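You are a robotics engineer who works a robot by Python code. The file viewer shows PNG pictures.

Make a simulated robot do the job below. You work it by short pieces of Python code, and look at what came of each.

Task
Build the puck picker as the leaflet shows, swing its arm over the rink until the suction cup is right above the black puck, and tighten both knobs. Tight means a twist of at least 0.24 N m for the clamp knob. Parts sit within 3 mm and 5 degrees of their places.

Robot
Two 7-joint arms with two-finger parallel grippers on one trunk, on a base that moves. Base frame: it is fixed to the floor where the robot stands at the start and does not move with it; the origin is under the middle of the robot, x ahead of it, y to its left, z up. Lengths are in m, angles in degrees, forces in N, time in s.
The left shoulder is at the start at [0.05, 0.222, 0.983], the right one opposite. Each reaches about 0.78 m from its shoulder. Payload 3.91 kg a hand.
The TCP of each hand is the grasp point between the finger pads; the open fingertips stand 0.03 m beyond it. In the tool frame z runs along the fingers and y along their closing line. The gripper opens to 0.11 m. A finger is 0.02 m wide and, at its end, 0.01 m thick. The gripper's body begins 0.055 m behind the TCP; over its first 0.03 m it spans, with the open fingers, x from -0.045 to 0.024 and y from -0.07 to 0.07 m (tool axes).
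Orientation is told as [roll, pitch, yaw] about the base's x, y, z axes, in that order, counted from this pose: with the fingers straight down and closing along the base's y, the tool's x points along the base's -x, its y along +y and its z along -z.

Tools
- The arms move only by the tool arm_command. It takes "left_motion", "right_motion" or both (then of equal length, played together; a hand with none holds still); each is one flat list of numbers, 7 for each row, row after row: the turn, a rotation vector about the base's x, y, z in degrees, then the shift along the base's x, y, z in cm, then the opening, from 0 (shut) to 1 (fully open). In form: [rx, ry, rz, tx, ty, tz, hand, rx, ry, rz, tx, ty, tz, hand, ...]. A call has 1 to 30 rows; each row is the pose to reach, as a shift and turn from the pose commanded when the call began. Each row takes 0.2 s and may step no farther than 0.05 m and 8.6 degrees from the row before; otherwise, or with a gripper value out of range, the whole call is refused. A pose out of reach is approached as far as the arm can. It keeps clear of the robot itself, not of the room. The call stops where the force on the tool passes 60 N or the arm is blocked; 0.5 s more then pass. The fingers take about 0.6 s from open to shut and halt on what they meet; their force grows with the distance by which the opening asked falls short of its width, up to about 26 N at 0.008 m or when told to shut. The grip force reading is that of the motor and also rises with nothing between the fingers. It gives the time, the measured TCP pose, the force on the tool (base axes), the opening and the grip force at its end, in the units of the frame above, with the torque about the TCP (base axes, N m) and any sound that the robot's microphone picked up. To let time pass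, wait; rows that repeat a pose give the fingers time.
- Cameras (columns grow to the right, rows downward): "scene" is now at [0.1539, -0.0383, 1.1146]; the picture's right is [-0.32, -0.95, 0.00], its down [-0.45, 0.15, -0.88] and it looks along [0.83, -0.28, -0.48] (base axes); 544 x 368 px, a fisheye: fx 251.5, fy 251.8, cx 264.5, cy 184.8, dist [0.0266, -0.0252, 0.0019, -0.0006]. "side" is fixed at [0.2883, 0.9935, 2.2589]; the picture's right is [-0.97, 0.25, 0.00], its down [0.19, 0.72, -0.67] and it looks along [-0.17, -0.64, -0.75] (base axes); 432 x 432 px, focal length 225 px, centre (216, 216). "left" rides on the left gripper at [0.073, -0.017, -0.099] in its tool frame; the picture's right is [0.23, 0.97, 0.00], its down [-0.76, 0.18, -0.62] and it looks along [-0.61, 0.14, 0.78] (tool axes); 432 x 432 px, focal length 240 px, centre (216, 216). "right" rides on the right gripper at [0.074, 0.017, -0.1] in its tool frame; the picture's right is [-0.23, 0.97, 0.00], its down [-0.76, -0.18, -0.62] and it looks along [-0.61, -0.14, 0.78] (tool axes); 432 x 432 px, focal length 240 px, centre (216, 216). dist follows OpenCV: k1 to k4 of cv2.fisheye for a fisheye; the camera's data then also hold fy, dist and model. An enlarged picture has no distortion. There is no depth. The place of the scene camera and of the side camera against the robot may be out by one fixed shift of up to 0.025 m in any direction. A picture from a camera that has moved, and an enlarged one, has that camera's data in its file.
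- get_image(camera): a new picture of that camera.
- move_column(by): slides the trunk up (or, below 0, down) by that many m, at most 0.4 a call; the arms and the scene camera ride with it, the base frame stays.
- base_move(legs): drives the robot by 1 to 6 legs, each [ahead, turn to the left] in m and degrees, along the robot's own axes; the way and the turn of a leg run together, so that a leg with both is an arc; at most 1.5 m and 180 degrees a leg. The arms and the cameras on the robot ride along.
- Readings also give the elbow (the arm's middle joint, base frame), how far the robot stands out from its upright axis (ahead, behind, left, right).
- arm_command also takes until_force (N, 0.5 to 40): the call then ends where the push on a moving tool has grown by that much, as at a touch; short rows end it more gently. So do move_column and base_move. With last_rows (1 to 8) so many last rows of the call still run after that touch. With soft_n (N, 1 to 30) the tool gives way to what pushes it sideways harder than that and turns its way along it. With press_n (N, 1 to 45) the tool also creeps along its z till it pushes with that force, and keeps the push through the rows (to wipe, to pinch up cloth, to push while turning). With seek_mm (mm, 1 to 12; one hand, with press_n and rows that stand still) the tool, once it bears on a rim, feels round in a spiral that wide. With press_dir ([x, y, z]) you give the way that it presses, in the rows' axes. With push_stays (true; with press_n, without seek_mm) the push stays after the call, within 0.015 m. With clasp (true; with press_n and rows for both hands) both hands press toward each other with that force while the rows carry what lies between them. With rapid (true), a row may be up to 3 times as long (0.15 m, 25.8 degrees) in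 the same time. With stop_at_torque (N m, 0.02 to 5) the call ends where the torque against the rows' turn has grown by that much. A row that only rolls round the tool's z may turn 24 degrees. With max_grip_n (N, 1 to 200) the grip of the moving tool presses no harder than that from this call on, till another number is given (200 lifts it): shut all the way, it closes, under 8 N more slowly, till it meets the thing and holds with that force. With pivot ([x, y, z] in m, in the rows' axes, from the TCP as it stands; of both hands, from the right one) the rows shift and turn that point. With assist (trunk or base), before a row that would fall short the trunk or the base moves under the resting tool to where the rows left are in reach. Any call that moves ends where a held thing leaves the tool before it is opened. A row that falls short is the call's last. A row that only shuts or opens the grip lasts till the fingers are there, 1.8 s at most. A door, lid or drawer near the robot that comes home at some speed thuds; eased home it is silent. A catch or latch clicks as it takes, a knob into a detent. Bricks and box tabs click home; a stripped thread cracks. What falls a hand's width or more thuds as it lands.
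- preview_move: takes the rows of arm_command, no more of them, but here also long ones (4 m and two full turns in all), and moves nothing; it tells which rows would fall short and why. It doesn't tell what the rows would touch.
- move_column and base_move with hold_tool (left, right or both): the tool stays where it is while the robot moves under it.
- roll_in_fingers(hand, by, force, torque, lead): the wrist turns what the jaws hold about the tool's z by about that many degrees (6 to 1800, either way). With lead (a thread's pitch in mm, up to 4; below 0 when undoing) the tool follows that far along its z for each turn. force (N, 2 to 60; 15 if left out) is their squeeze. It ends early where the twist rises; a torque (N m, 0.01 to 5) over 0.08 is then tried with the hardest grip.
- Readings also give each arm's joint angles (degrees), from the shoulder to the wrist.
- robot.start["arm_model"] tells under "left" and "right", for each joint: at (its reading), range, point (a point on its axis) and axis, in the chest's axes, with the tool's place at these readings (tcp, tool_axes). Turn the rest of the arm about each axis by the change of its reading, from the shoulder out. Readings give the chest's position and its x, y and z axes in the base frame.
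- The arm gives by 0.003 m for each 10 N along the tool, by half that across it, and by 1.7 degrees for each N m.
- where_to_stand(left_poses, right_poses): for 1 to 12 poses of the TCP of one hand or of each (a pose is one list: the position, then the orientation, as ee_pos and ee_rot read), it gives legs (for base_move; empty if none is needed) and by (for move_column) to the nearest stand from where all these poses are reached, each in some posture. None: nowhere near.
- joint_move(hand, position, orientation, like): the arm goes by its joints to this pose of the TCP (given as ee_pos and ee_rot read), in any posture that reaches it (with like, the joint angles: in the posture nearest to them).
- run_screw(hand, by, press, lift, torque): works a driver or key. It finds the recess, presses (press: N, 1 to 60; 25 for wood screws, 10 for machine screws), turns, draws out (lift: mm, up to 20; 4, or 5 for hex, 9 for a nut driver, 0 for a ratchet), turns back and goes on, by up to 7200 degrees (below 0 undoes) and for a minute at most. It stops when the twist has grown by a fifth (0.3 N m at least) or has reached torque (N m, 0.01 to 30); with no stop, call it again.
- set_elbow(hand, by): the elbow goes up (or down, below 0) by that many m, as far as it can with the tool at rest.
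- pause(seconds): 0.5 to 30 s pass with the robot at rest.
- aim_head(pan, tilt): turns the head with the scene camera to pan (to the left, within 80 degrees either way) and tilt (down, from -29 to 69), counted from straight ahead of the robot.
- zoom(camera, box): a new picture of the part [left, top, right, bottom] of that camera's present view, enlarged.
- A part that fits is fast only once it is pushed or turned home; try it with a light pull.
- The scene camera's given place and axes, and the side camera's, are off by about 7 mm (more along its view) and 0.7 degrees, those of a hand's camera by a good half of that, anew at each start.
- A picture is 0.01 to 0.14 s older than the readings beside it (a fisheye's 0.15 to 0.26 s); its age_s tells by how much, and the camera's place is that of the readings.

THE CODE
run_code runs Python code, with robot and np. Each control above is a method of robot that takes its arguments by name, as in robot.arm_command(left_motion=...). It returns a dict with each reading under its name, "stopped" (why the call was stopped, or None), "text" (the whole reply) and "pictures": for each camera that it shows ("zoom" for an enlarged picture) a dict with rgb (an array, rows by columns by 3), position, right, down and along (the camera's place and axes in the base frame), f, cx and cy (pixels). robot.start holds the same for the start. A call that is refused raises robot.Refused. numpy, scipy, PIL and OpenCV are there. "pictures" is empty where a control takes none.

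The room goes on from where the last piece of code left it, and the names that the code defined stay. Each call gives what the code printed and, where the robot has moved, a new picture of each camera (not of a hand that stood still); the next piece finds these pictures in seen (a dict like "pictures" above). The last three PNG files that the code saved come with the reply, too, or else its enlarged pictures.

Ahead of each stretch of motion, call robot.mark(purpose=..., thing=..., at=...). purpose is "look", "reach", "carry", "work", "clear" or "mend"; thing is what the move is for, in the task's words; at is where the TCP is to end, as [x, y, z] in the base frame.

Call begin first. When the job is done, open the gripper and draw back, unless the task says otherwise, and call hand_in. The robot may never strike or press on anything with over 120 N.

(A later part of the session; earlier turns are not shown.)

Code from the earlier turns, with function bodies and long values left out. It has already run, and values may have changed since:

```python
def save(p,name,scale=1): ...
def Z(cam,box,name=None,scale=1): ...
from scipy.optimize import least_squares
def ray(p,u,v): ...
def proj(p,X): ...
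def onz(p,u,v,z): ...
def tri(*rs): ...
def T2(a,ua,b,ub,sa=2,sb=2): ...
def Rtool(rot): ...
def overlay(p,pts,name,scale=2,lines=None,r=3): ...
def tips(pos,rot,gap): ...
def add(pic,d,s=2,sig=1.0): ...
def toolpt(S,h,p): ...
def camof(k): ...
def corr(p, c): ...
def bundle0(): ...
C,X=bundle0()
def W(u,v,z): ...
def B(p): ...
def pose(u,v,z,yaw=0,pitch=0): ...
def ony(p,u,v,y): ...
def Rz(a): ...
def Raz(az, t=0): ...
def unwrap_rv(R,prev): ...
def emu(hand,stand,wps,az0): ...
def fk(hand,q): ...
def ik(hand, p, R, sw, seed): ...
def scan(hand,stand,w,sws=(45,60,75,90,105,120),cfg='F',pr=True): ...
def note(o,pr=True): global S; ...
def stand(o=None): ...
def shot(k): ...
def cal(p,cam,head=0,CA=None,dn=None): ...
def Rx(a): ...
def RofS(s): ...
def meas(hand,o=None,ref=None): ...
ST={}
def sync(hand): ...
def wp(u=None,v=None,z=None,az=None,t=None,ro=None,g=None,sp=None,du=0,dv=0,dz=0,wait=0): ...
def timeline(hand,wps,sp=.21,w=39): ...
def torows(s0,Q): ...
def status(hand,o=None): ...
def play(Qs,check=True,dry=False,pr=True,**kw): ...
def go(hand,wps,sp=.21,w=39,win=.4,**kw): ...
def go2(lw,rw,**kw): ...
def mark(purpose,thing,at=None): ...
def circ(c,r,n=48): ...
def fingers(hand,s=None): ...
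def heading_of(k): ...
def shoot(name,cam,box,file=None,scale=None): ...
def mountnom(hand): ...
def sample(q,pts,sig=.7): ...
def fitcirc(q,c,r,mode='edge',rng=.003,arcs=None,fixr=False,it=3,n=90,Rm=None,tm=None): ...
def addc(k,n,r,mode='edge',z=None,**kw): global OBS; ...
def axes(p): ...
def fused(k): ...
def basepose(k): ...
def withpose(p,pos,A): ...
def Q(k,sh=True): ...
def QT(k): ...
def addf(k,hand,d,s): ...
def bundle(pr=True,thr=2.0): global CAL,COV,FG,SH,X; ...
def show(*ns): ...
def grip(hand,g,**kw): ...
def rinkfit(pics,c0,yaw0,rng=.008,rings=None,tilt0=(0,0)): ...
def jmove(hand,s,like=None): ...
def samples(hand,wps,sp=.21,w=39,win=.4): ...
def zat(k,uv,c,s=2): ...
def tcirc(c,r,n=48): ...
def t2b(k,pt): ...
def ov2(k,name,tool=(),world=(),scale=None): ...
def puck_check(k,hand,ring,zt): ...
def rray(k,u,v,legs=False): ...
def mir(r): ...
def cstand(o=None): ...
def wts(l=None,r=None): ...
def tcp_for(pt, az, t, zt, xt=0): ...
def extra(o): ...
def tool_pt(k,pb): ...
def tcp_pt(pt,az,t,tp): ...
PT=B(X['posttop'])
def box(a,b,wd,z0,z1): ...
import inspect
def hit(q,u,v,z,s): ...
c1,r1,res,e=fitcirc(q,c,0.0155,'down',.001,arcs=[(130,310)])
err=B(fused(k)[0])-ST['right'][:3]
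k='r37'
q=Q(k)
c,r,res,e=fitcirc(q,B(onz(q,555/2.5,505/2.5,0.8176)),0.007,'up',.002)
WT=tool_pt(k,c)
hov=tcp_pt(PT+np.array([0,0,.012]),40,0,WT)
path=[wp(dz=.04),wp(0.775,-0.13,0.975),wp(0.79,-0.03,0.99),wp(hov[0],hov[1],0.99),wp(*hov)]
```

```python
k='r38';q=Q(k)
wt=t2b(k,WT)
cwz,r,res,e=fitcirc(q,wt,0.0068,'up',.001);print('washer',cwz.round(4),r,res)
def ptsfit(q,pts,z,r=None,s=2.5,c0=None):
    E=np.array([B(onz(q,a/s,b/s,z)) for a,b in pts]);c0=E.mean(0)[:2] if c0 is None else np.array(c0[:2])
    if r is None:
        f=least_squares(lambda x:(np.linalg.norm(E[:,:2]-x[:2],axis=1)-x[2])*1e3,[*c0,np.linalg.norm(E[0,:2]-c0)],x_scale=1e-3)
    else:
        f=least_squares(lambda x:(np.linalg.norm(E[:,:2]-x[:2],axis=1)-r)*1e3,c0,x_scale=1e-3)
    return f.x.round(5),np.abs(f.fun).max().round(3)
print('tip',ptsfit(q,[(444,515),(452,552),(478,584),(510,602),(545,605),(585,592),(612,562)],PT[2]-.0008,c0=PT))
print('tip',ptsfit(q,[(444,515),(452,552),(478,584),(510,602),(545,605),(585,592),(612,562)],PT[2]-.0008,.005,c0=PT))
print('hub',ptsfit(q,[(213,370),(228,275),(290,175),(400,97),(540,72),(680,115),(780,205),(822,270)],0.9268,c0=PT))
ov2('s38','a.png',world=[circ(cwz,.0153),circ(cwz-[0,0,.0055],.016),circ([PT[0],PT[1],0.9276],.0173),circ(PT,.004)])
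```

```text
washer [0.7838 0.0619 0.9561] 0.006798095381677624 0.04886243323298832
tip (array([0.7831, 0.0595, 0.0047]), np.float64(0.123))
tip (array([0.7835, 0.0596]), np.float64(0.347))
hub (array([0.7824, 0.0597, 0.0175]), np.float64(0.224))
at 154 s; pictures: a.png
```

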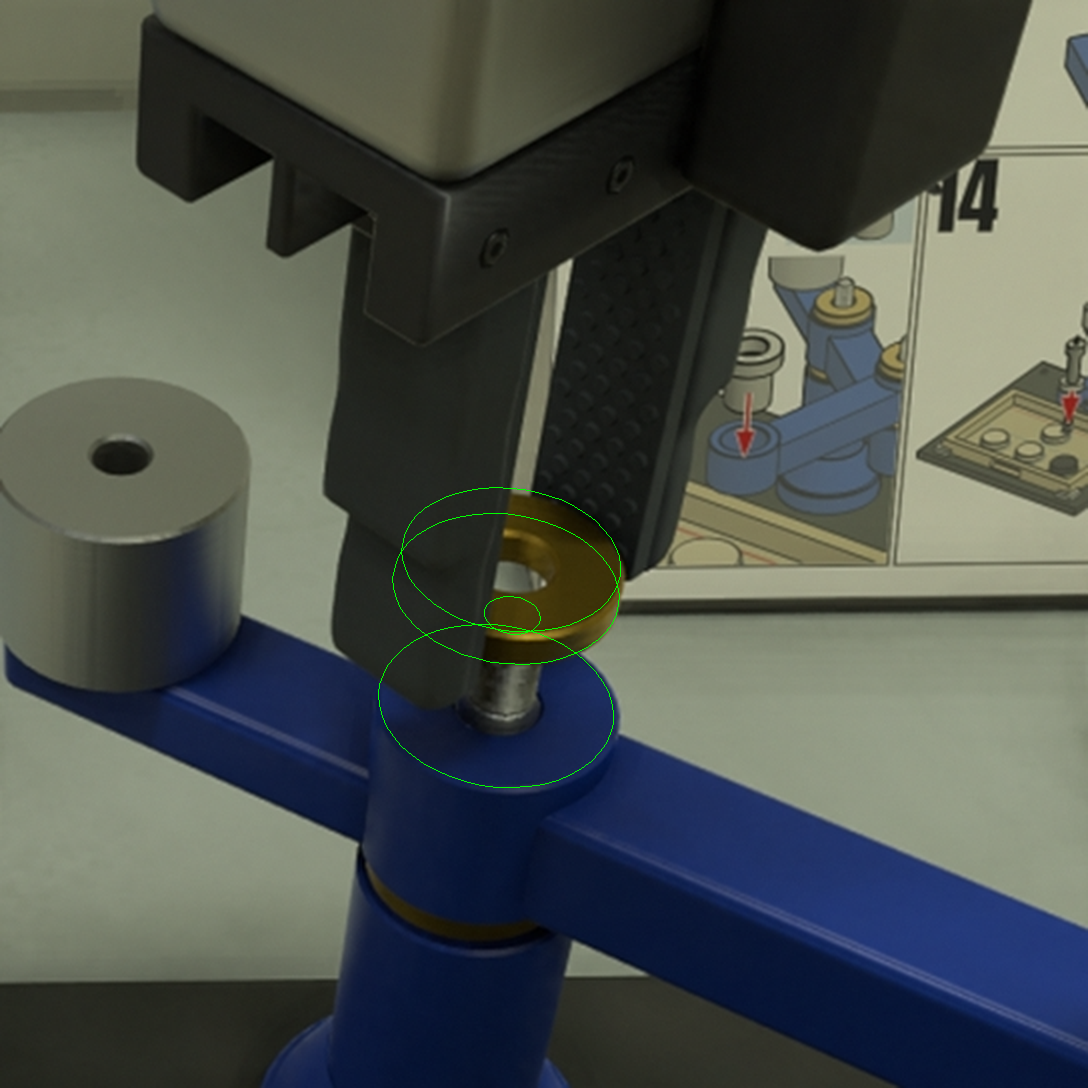

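```python
o=go('right',[wp(du=-.0006,dv=-.002,dz=-.002,sp=.03),wp(dz=-.0205,sp=.05)],until_force=5)
print(o['stopped'])
shoot('s39','scene',[270,115,360,205],'b.png')
print(t2b('r38',WT))
```

```text
right t 156.0 at [0.7847 0.0585 0.9582] [40.  0.  0.] err [ 1.8 -0.   1.9] gap 0.0308 gripF 25.9 F [-0.3 -1.   4.3] M [-0.05  0.02  0.  ] 
   q [95.7, 3.3, -87.6, 76.9, -85.0, 94.0, 14.6] elbow [ 0.602 -0.164  1.124] chest z 1.0961
None
[0.7838 0.0618 0.9561]
at 156 s; pictures: scene, right, side, b.png
```

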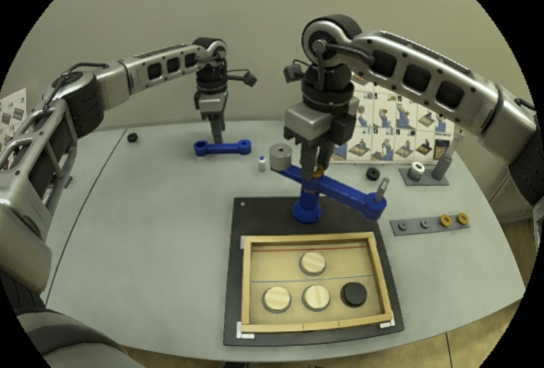

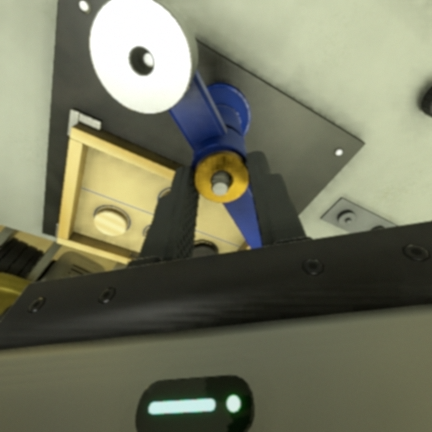

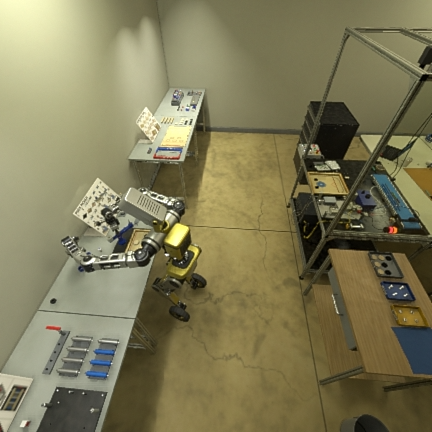

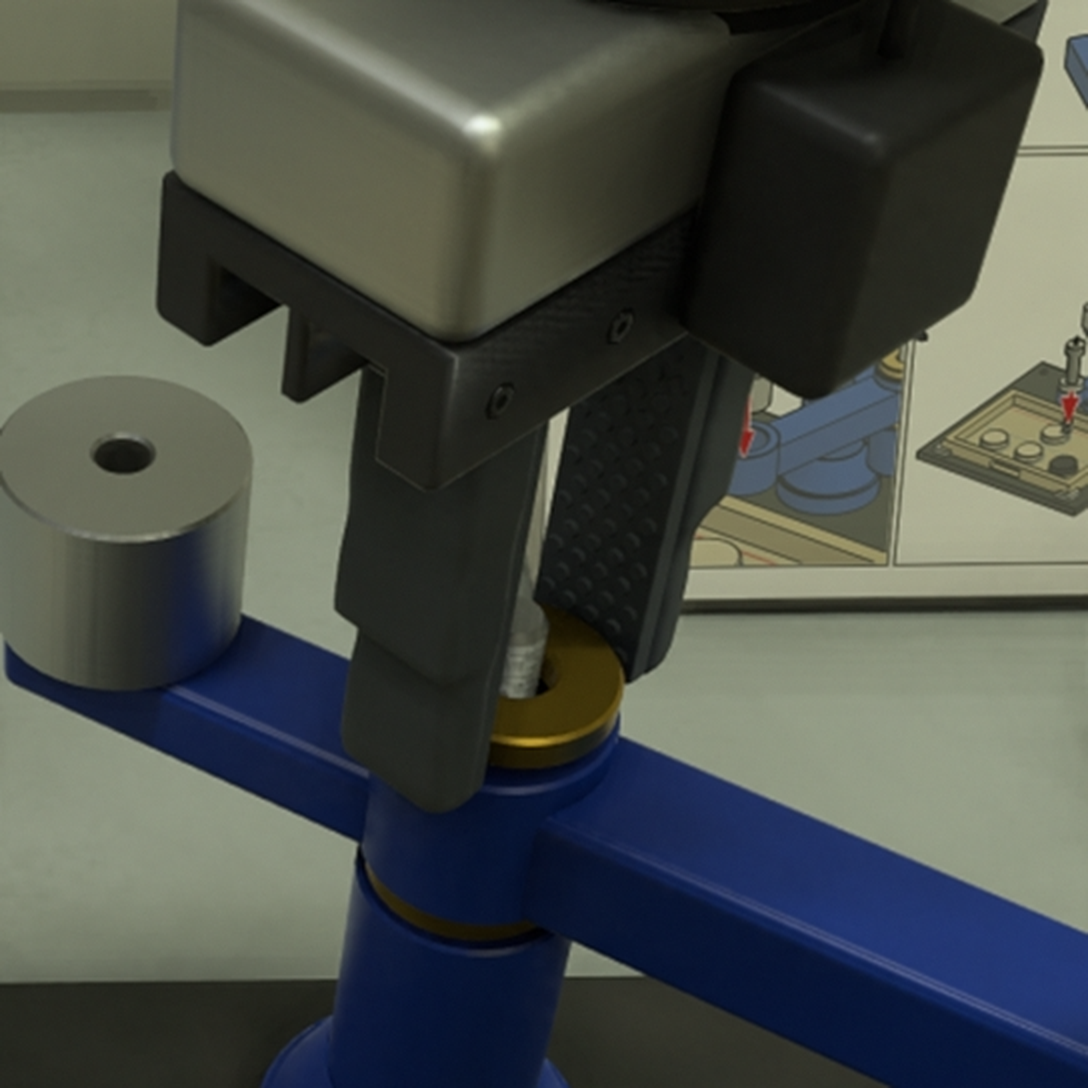

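```python
mark('clear','washer',[0.783,0.058,0.99])
grip('right',0.046)
path=[wp(z=0.985),wp(0.79,-0.04,0.99),wp(0.765,-0.2,0.94),wp(0.7408,-0.2705,0.885),wp(z=0.8425,sp=.08)]
mark('reach','washer',[0.741,-0.27,0.8415])
go('right',path)
shoot('r40','right',[150,110,290,260],'a.png')
shoot('s40','scene',[250,100,400,250],'b.png')
```

```text
right t 157.0 at [0.7848 0.0583 0.9583] [40.  0.  0.] err [ 1.9 -0.2  2. ] gap 0.0458 gripF 0.1 F [-0.3  0.5 -0.7] M [-0.01 -0.04  0.01] 
   q [95.7, 3.3, -87.6, 76.9, -85.0, 94.1, 14.6] elbow [ 0.603 -0.165  1.127] chest z 1.096
right t 160.2 at [ 0.7404 -0.2706  0.8416] [40.  -0.1  0.1] err [-0.4 -0.1 -0.9] gap 0.0458 gripF 0.0 F [0.2 0.1 0.7] M [ 0.03  0.02 -0.01] 
   q [82.5, 46.1, -90.6, 81.0, -94.3, 83.4, -24.1] elbow [ 0.461 -0.328  1.068] chest z 1.096
at 160 s; pictures: scene, right, side, a.png, b.png
```

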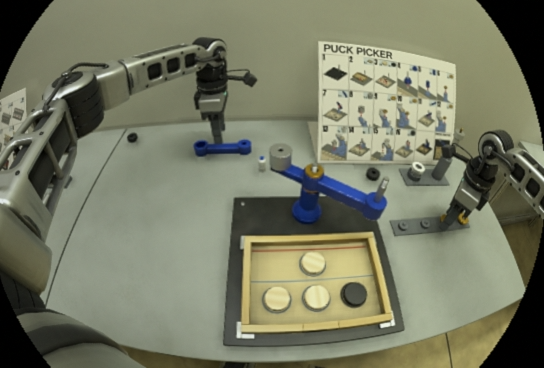

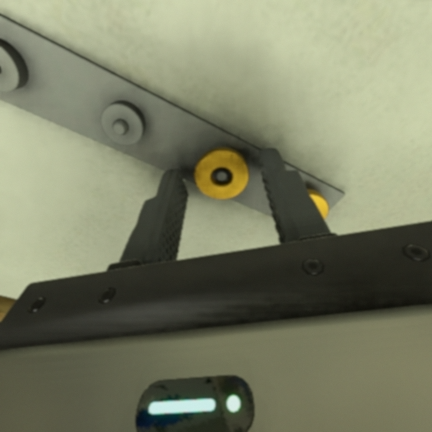

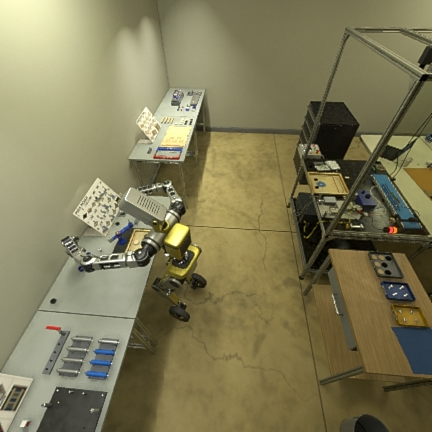

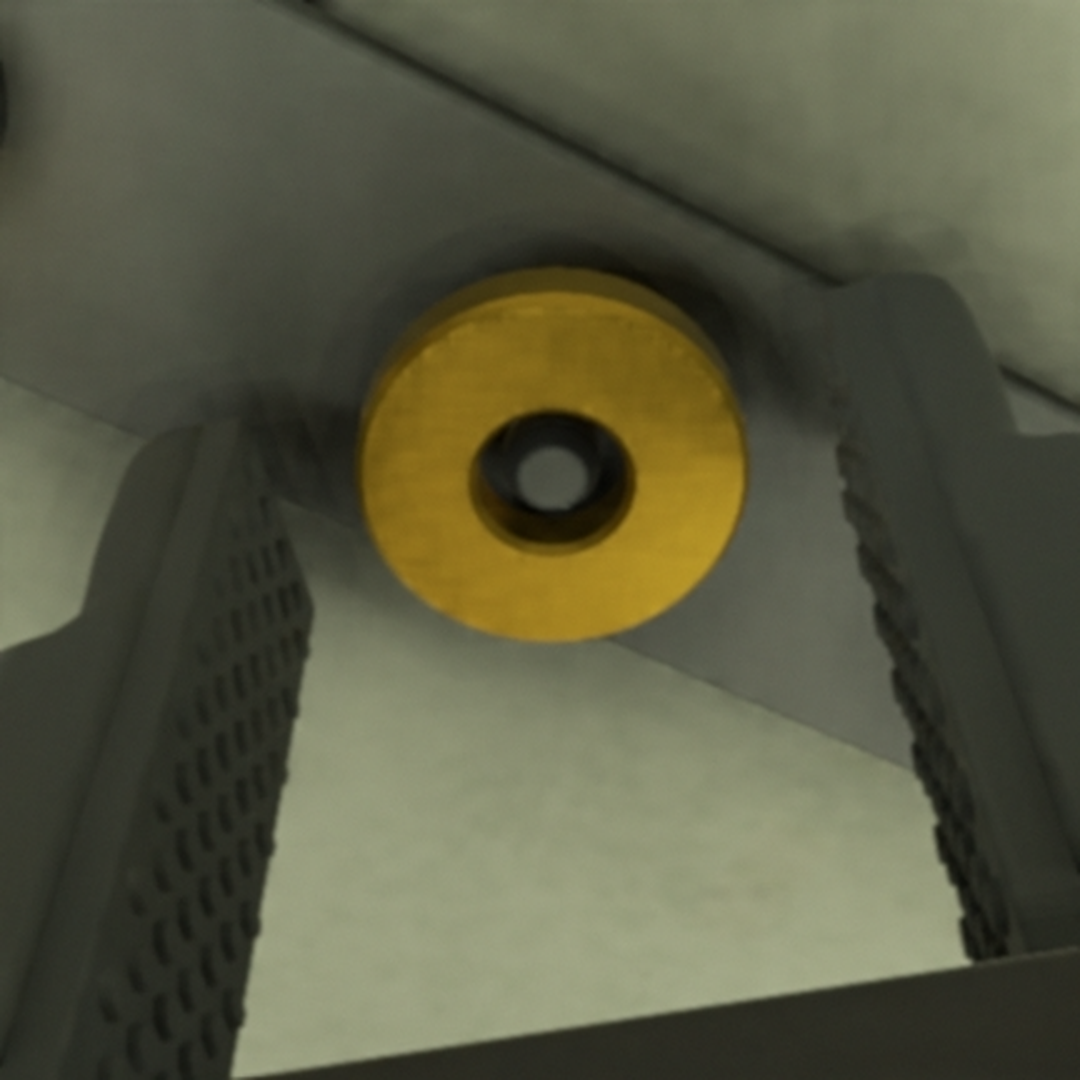

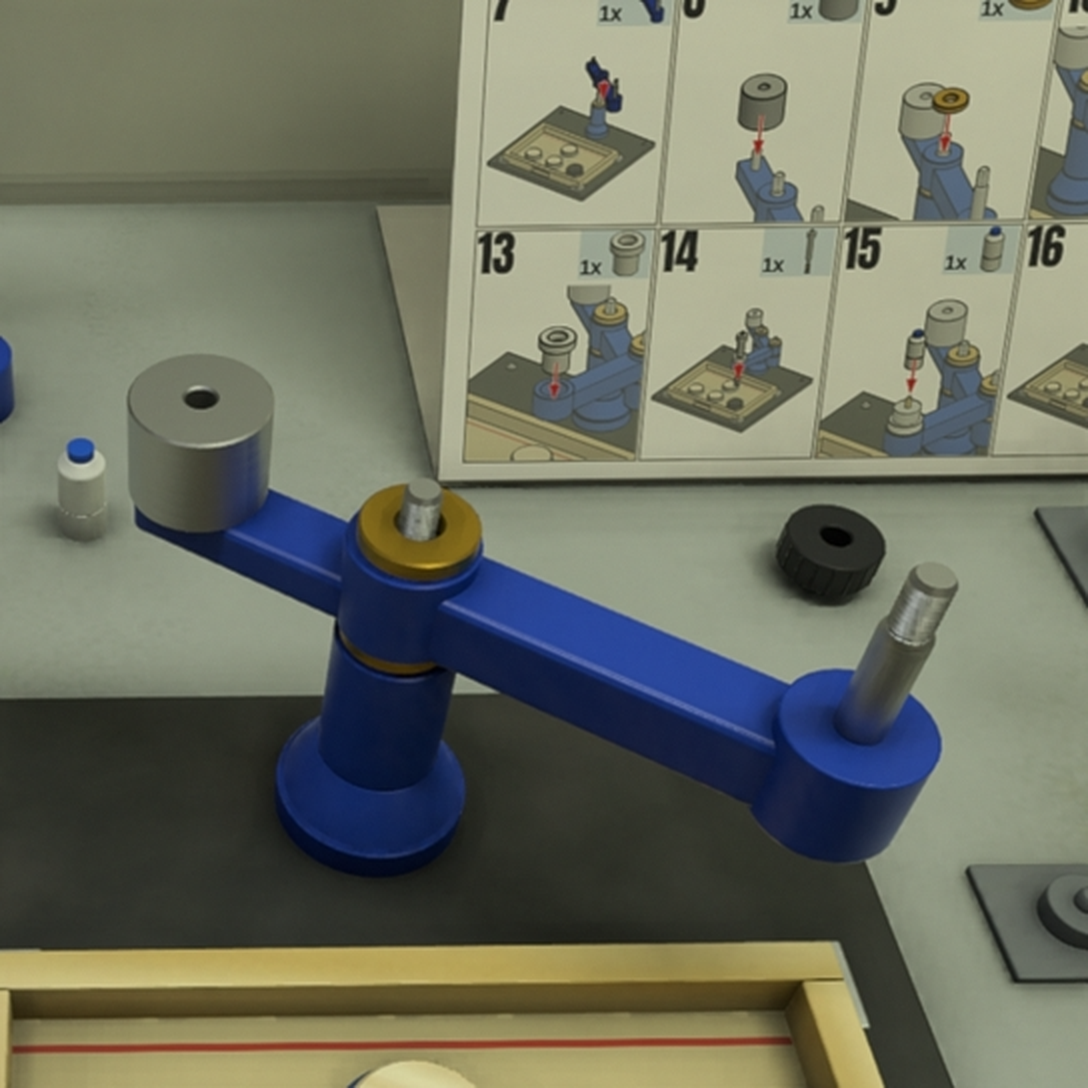

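```python
qs=Q('s40')
for z in [0.9336,0.9346]:
    c,r,res,e=fitcirc(qs,[PT[0],PT[1],z],0.0155,'edge',.0015,arcs=[(270,90)]);print('washer',c.round(4),r,res)
cb,r,res,e=fitcirc(qs,hit(qs,859,728,0.9276,2),0.0175,'edge',.0015);print('boss',cb.round(4),r,res, np.hypot(*(cb-PT)[:2]))
for z in [0.9756,0.9776]: print('stud',hit(qs,934,577,z,2))
grip('right',0)
shoot('r41','right',[180,130,270,220])
k='r41';q=Q(k)
c,r,res,e=fitcirc(q,t2b(k,[0,0,.024])*[1,1,0]+[0,0,.8176],0.0068,'up',.002);print(c.round(4),r,res)
WT=tool_pt(k,c);print(WT.round(4))
```

```text
washer [0.7824 0.0594 0.9336] 0.016052567926504988 0.07881453592945009
washer [0.7815 0.0596 0.9346] 0.015889666036343578 0.08905719859873124
boss [ 0.7186 -0.0353  0.9276] 0.018067363590974755 0.1464454729055431 0.11547667286129026
stud [ 0.7211 -0.0357  0.9756]
stud [ 0.7192 -0.0343  0.9776]
right t 161.2 at [ 0.7404 -0.2706  0.8417] [40.  -0.1  0.1] err [-0.4 -0.1 -0.8] gap 0.031 gripF 26.0 F [-0.4 -0.4 -0.5] M [-0.06  0.02 -0.03] 
   q [82.5, 46.1, -90.6, 81.0, -94.3, 83.4, -24.1] elbow [ 0.461 -0.328  1.068] chest z 1.096
[ 0.7406 -0.2702  0.8176] 0.006879914217800043 0.012995332532330685
[ 0.0003 -0.0002  0.0246]
at 161 s; pictures: scene, right, side, 403_zoom.png
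```

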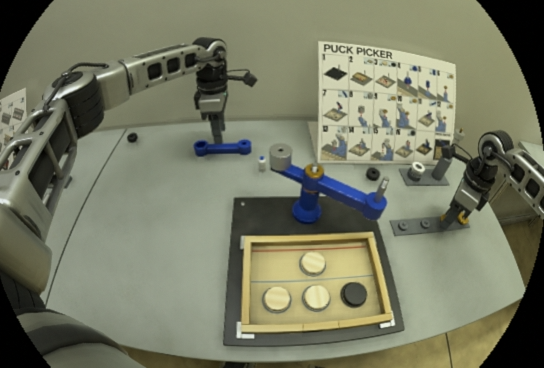

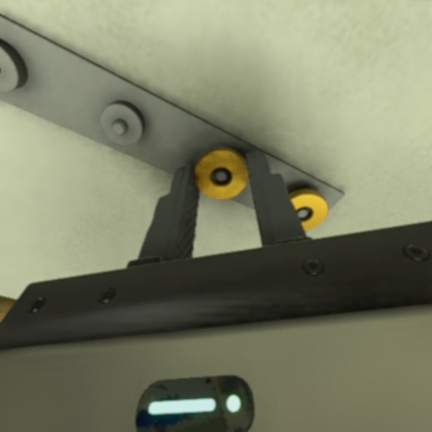

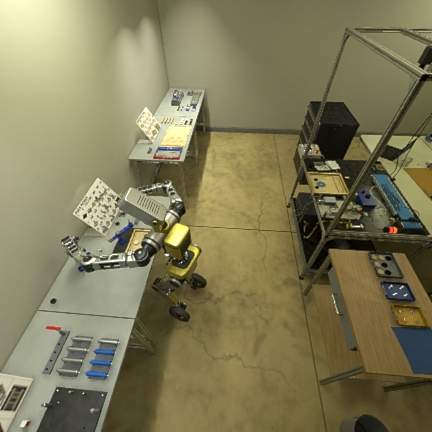

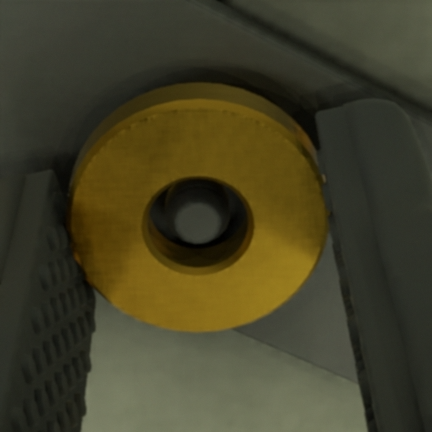

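```python
EL=np.array([0.7194,-0.0350,0.9776])
hov=tcp_pt(EL+np.array([0,0,.012]),40,0,WT);print(hov)
path=[wp(dz=.04),wp(0.73,-0.15,1.005),wp(hov[0],hov[1]-.02,1.025),wp(hov[0],hov[1],1.022),wp(*hov)]
mark('carry','washer',[hov[0],hov[1],0.958])
go('right',path)
shoot('r42','right',[180,130,270,220],'a.png')
shoot('s42','scene',[330,125,430,225],'b.png')
```

```text
[ 0.7192 -0.0354  1.0142]
right t 163.8 at [ 0.7199 -0.0339  1.0156] [40.  -0.1  0.1] err [0.7 1.5 1.4] gap 0.031 gripF 25.8 F [-0.3  0.1 -0.7] M [0.01 0.   0.  ] 
   q [101.7, 24.2, -83.8, 97.2, -77.8, 99.6, 15.3] elbow [ 0.543 -0.257  1.154] chest z 1.0951
at 164 s; pictures: scene, right, side, a.png, b.png
```

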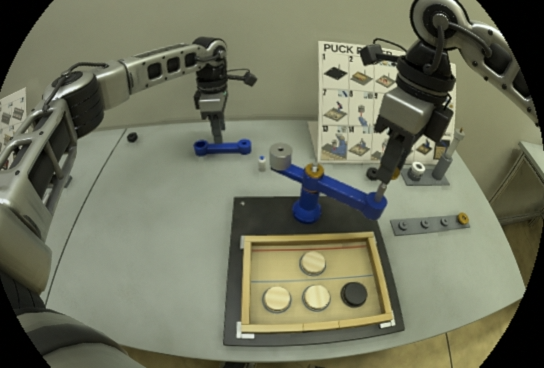

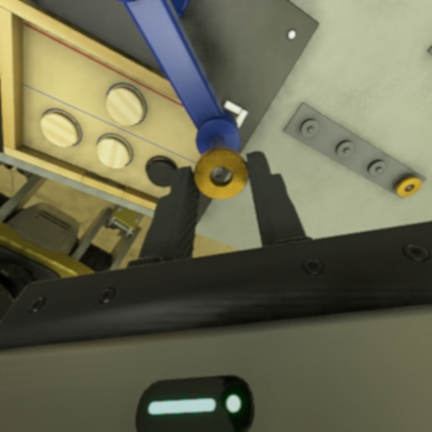

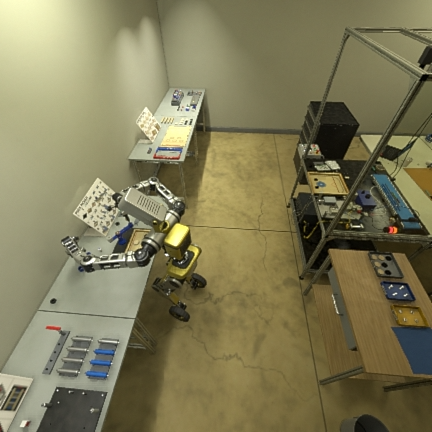

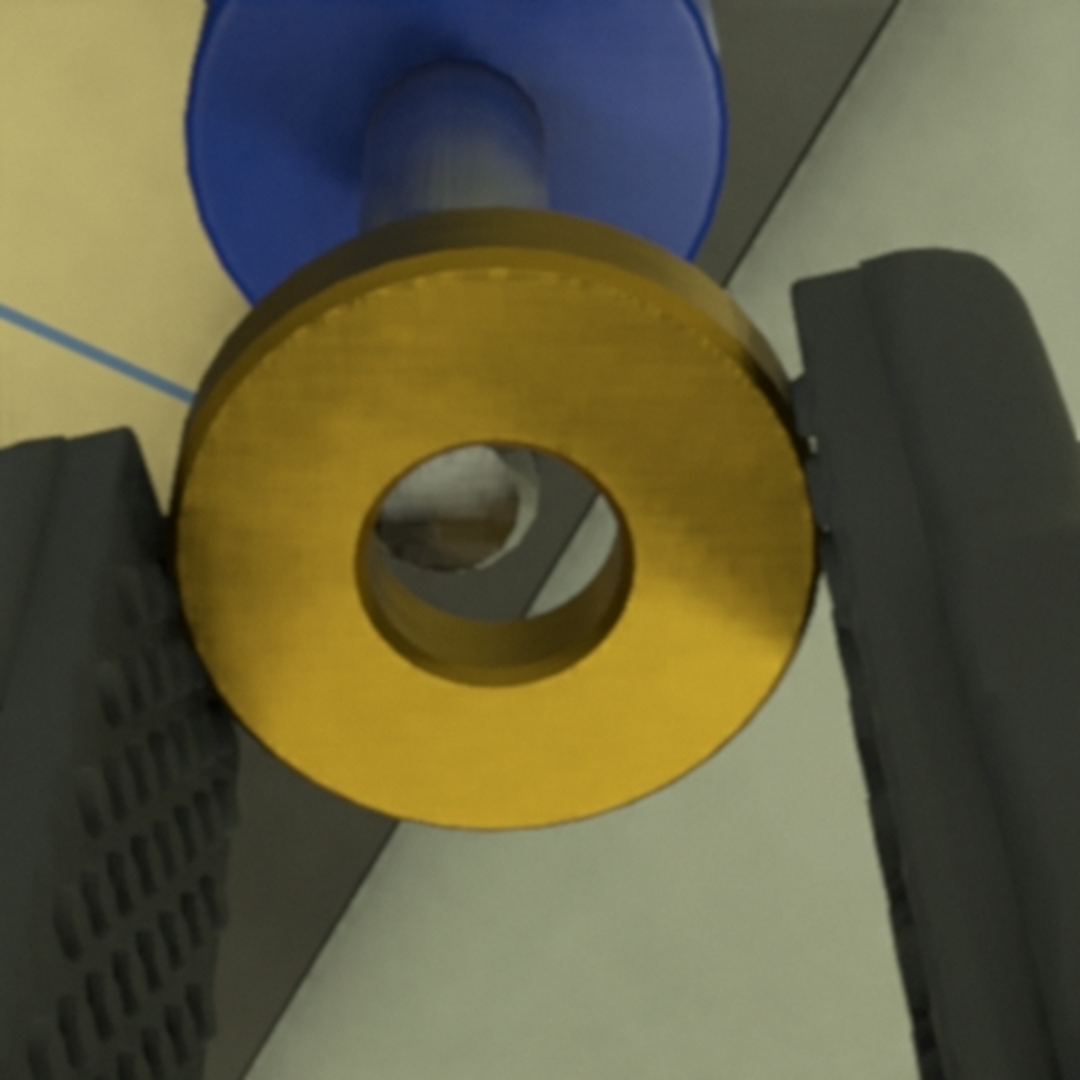

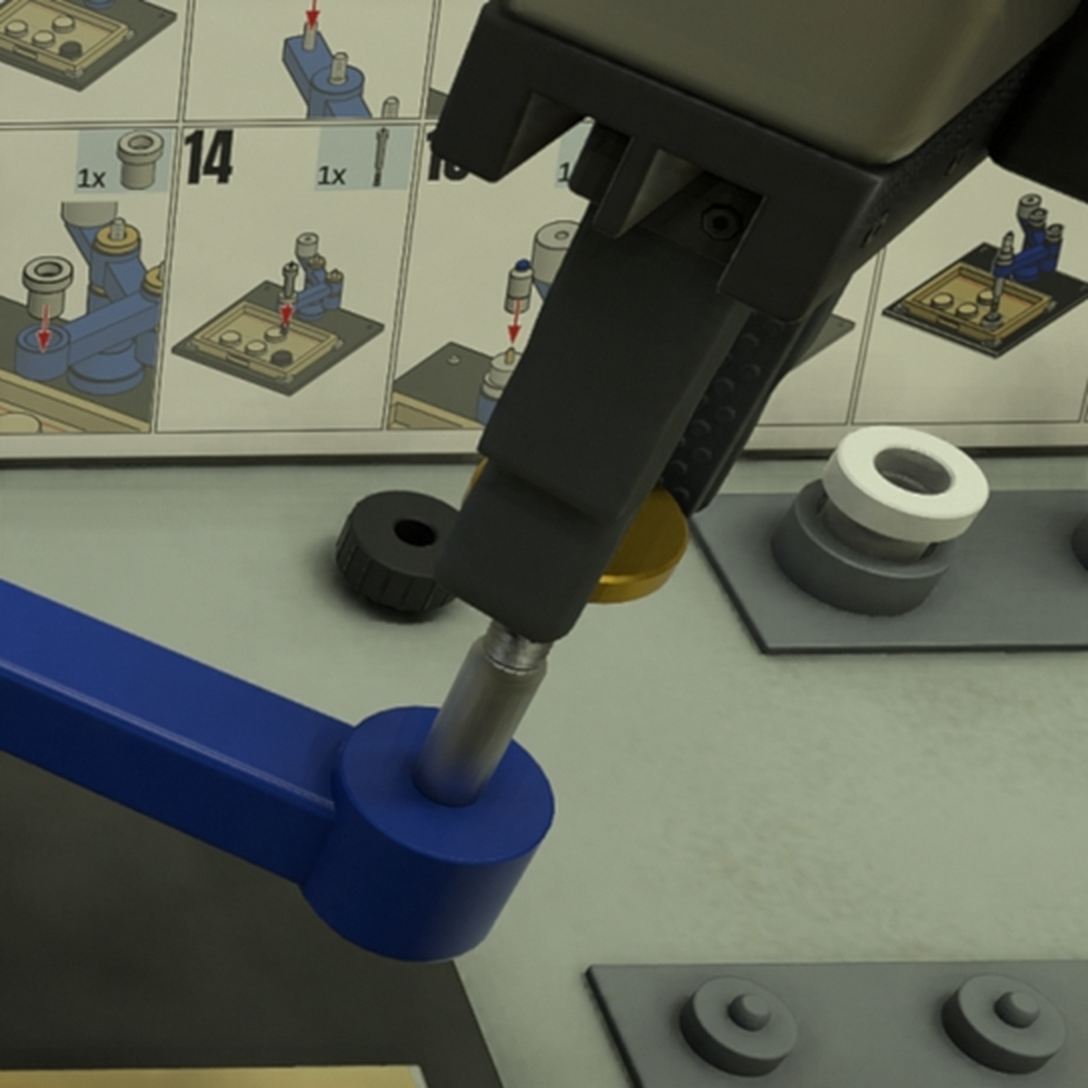

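```python
k='r42';q=Q(k)
wt=t2b(k,WT)
cwz,r,res,e=fitcirc(q,wt,0.0068,'up',.001);print('washer',cwz.round(4),r,res)
pp=[(535,465),(538,505),(520,545),(485,567),(445,572),(405,562),(380,540)]
print('tip',ptsfit(q,pp,EL[2]-.0008,c0=EL),ptsfit(q,pp,EL[2]-.0008,.0048,c0=EL))
cb,r,res,e=fitcirc(q,[EL[0],EL[1],.927],0.018,'edge',.0015,arcs=[(90,170),(270,350)]);print('boss',cb.round(4),r,res)
print('studbase',ptsfit(q,[(362,150),(380,100),(415,70),(455,60),(500,72),(535,110),(543,140)],0.9276,c0=EL))
```

```text
washer [ 0.7206 -0.0338  0.9909] 0.006884386784701632 0.015817402375093315
tip (array([ 0.7164, -0.0335,  0.0048]), np.float64(0.065)) (array([ 0.7164, -0.0335]), np.float64(0.075))
boss [ 0.7216 -0.0314  0.927 ] 0.019200381847211772 0.293903256091712
studbase (array([ 0.7157, -0.0337,  0.0061]), np.float64(0.093))
at 164 s; pictures: none, as the robot has not moved
```

```python
s1=np.array([0.7164,-0.0335,0.9776])
ov2('s42','a.png',world=[circ(cwz,.0153),circ(cwz-[0,0,.0053],.016),circ([0.7157,-0.0337,0.9276],.006),circ([0.7157,-0.0337,0.9268],.018),circ(s1-[0,0,.017],.006),circ(s1,.004)])
qs=Q('s42')
cb,r,res,e=fitcirc(qs,hit(qs,447,783,0.9276,2),0.0175,'edge',.0015);print('boss',cb.round(4),r,res)
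print('washer bottom',ptsfit(qs,[(600,603),(635,597),(665,580),(683,555)],cwz[2]-.0053,.016,s=2,c0=cwz))
# triangulate stud base
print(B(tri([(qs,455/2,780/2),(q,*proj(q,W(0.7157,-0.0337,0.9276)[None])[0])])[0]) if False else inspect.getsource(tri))
```

```text
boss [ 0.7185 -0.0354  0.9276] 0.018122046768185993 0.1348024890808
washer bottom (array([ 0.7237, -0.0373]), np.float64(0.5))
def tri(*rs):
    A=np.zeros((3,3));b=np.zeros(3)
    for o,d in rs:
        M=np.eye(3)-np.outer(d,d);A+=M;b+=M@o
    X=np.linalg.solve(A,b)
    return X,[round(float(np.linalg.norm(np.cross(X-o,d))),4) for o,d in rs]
at 164 s; pictures: a.png
```

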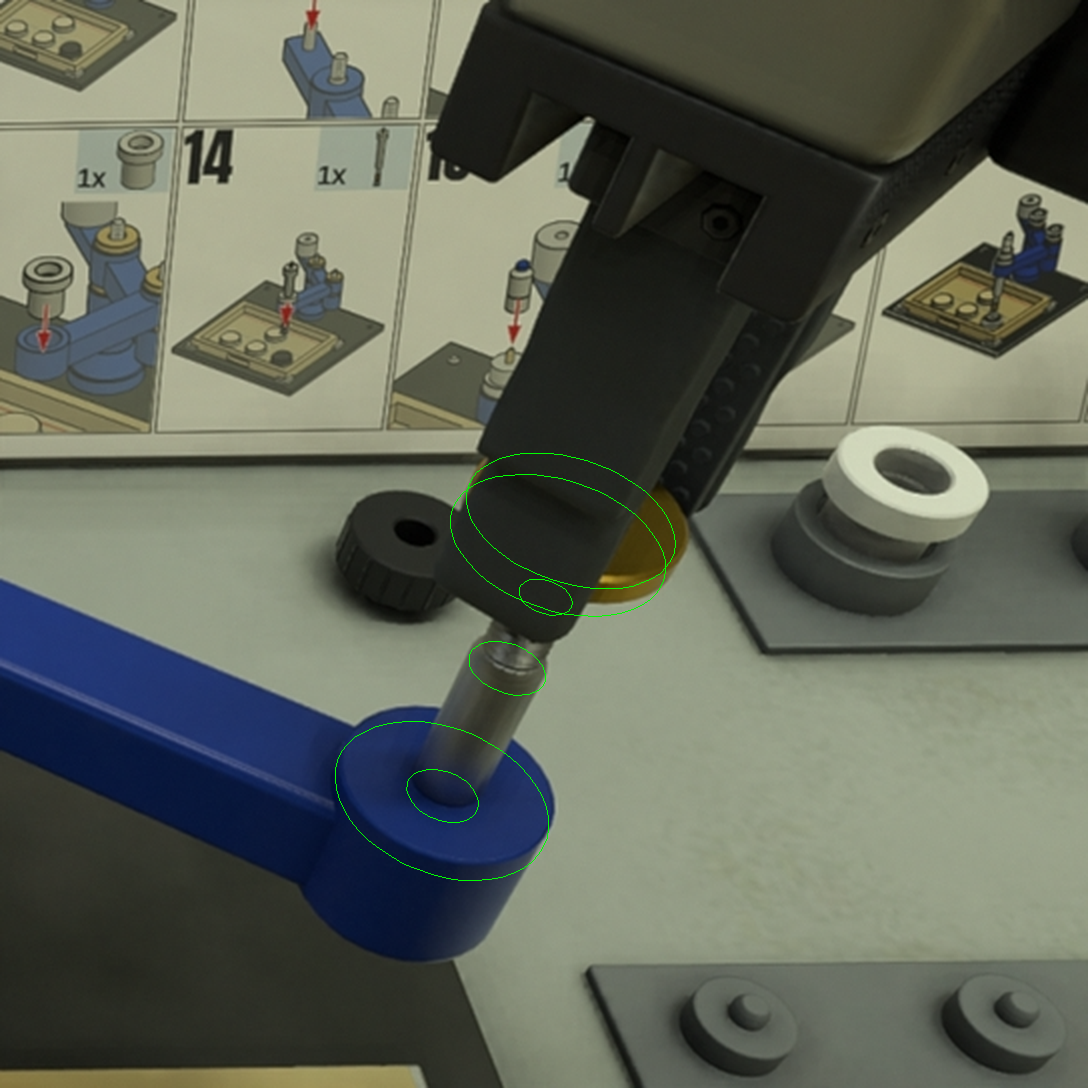

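```python
o=go('right',[wp(du=-.0036,dv=.0008,dz=-.002,sp=.025),wp(dz=-.0555,sp=.05)],until_force=6)
print(o['stopped'])
shoot('r43','right',[180,130,270,220],'a.png')
shoot('s43','scene',[330,125,430,225],'b.png')
print(t2b('r43',WT))
```

```text
right t 166.8 at [ 0.7156 -0.0335  0.9573] [40.  0.  0.] err [-0.   1.   0.6] gap 0.031 gripF 26.0 F [ 0.2 -0.2  1.5] M [ 0.01 -0.04  0.  ] 
   q [96.0, 25.8, -87.3, 101.8, -83.6, 94.1, 17.1] elbow [ 0.545 -0.262  1.127] chest z 1.0952
None
[ 0.7157 -0.033   0.9326]
at 167 s; pictures: scene, right, side, a.png, b.png
```

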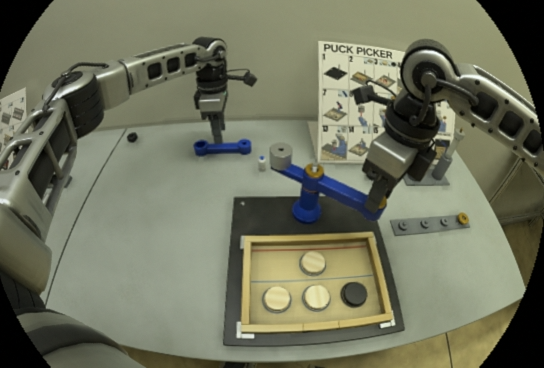

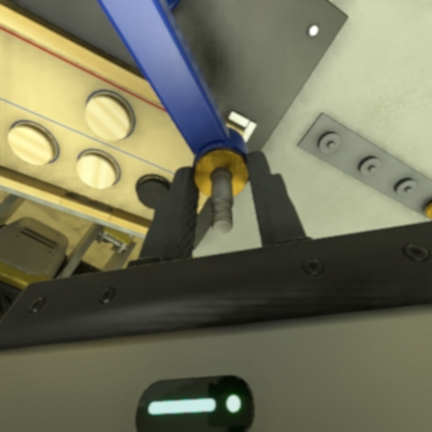

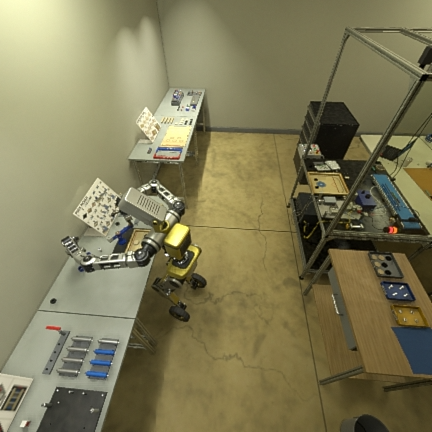

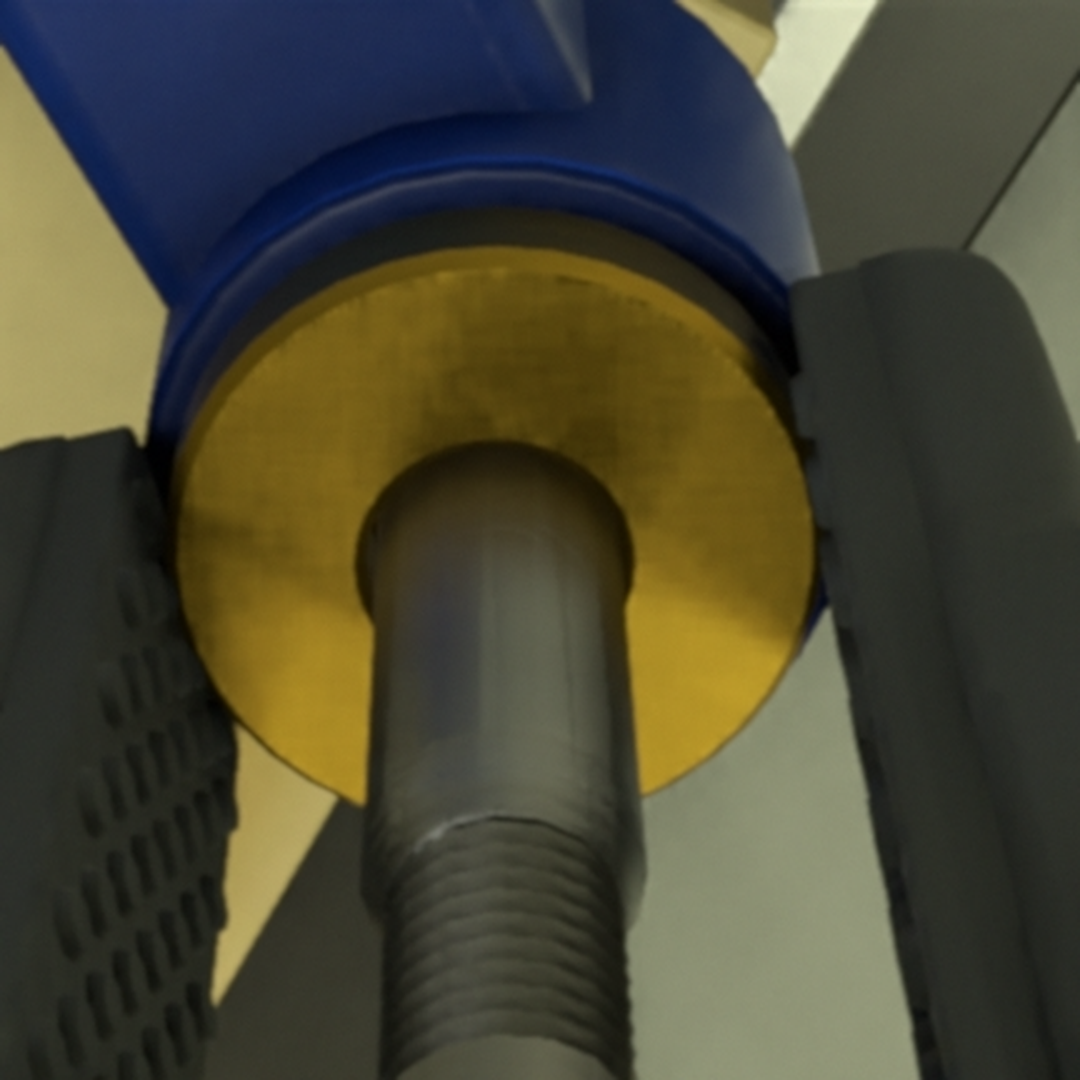

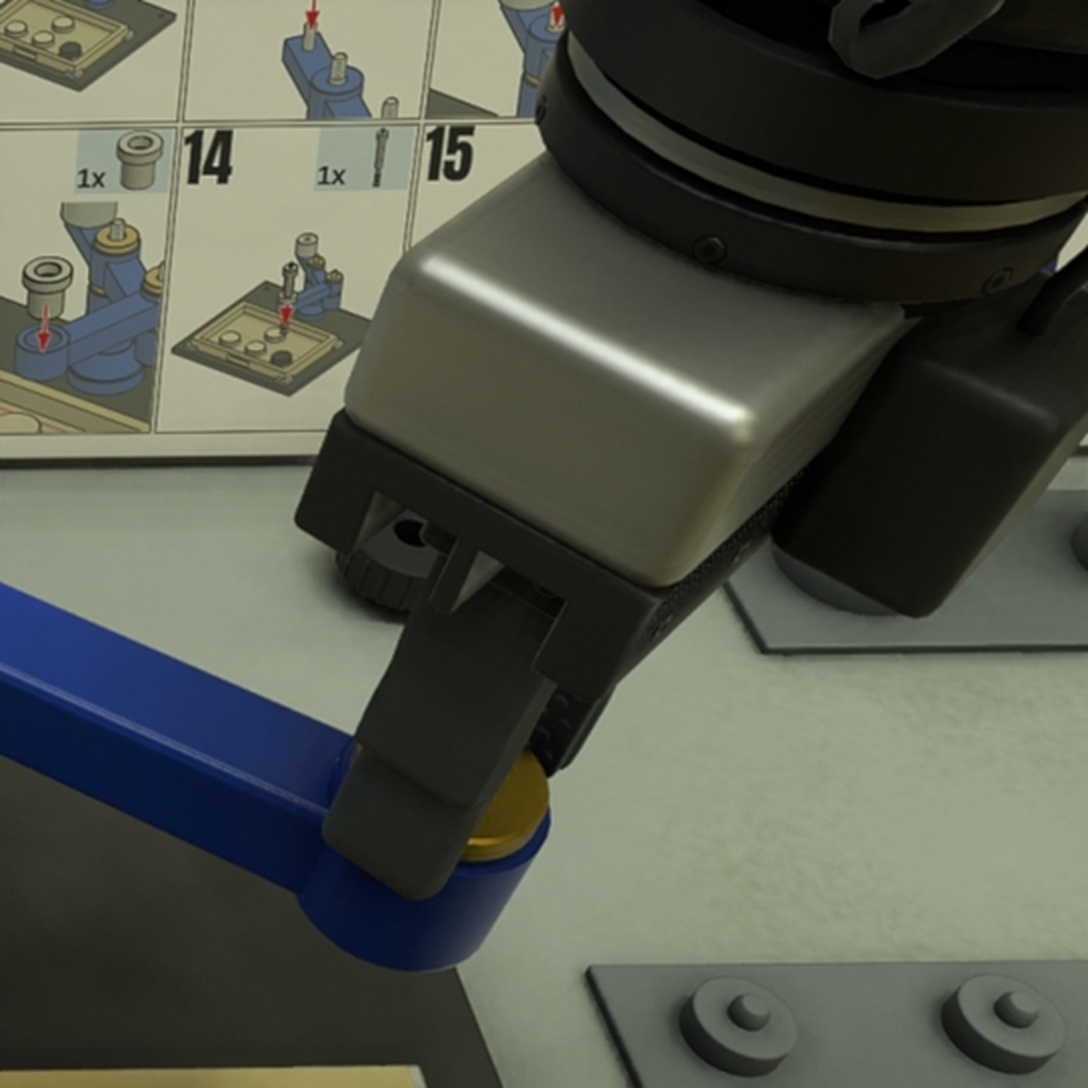

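```python
mark('clear','washer',[0.716,-0.034,1.02])
grip('right',0.046)
path=[wp(z=1.02),wp(0.722,-0.09,1.025),wp(0.74,-0.30,0.92),wp(0.7405,-0.3305,0.88),wp(z=0.8425,sp=.08)]
mark('reach','washer',[0.7405,-0.3305,0.8415])
go('right',path)
shoot('r44','right',[150,110,290,260],'a.png')
shoot('s44','scene',[250,100,400,250],'b.png')
shoot('l44','left',[170,20,290,250],'c.png')
```

```text
right t 167.3 at [ 0.7145 -0.0336  0.9561] [40.  0.  0.] err [-1.2  0.9 -0.6] gap 0.0456 gripF 0.0 F [-0.1  0.6  0.2] M [-0.01  0.03  0.01] 
   q [95.9, 25.8, -87.4, 101.9, -83.7, 94.0, 17.1] elbow [ 0.544 -0.268  1.126] chest z 1.0951
right t 170.4 at [ 0.7396 -0.3301  0.8404] [40.  0.  0.] err [-0.9  0.4 -2.1] gap 0.0456 gripF 0.0 F [-0.6 -0.3  0.8] M [ 0.01 -0.02  0.01] 
   q [81.2, 47.5, -89.0, 71.1, -93.9, 83.0, -35.5] elbow [ 0.451 -0.332  1.069] chest z 1.1021
at 170 s; pictures: scene, right, side, a.png, b.png, c.png
```

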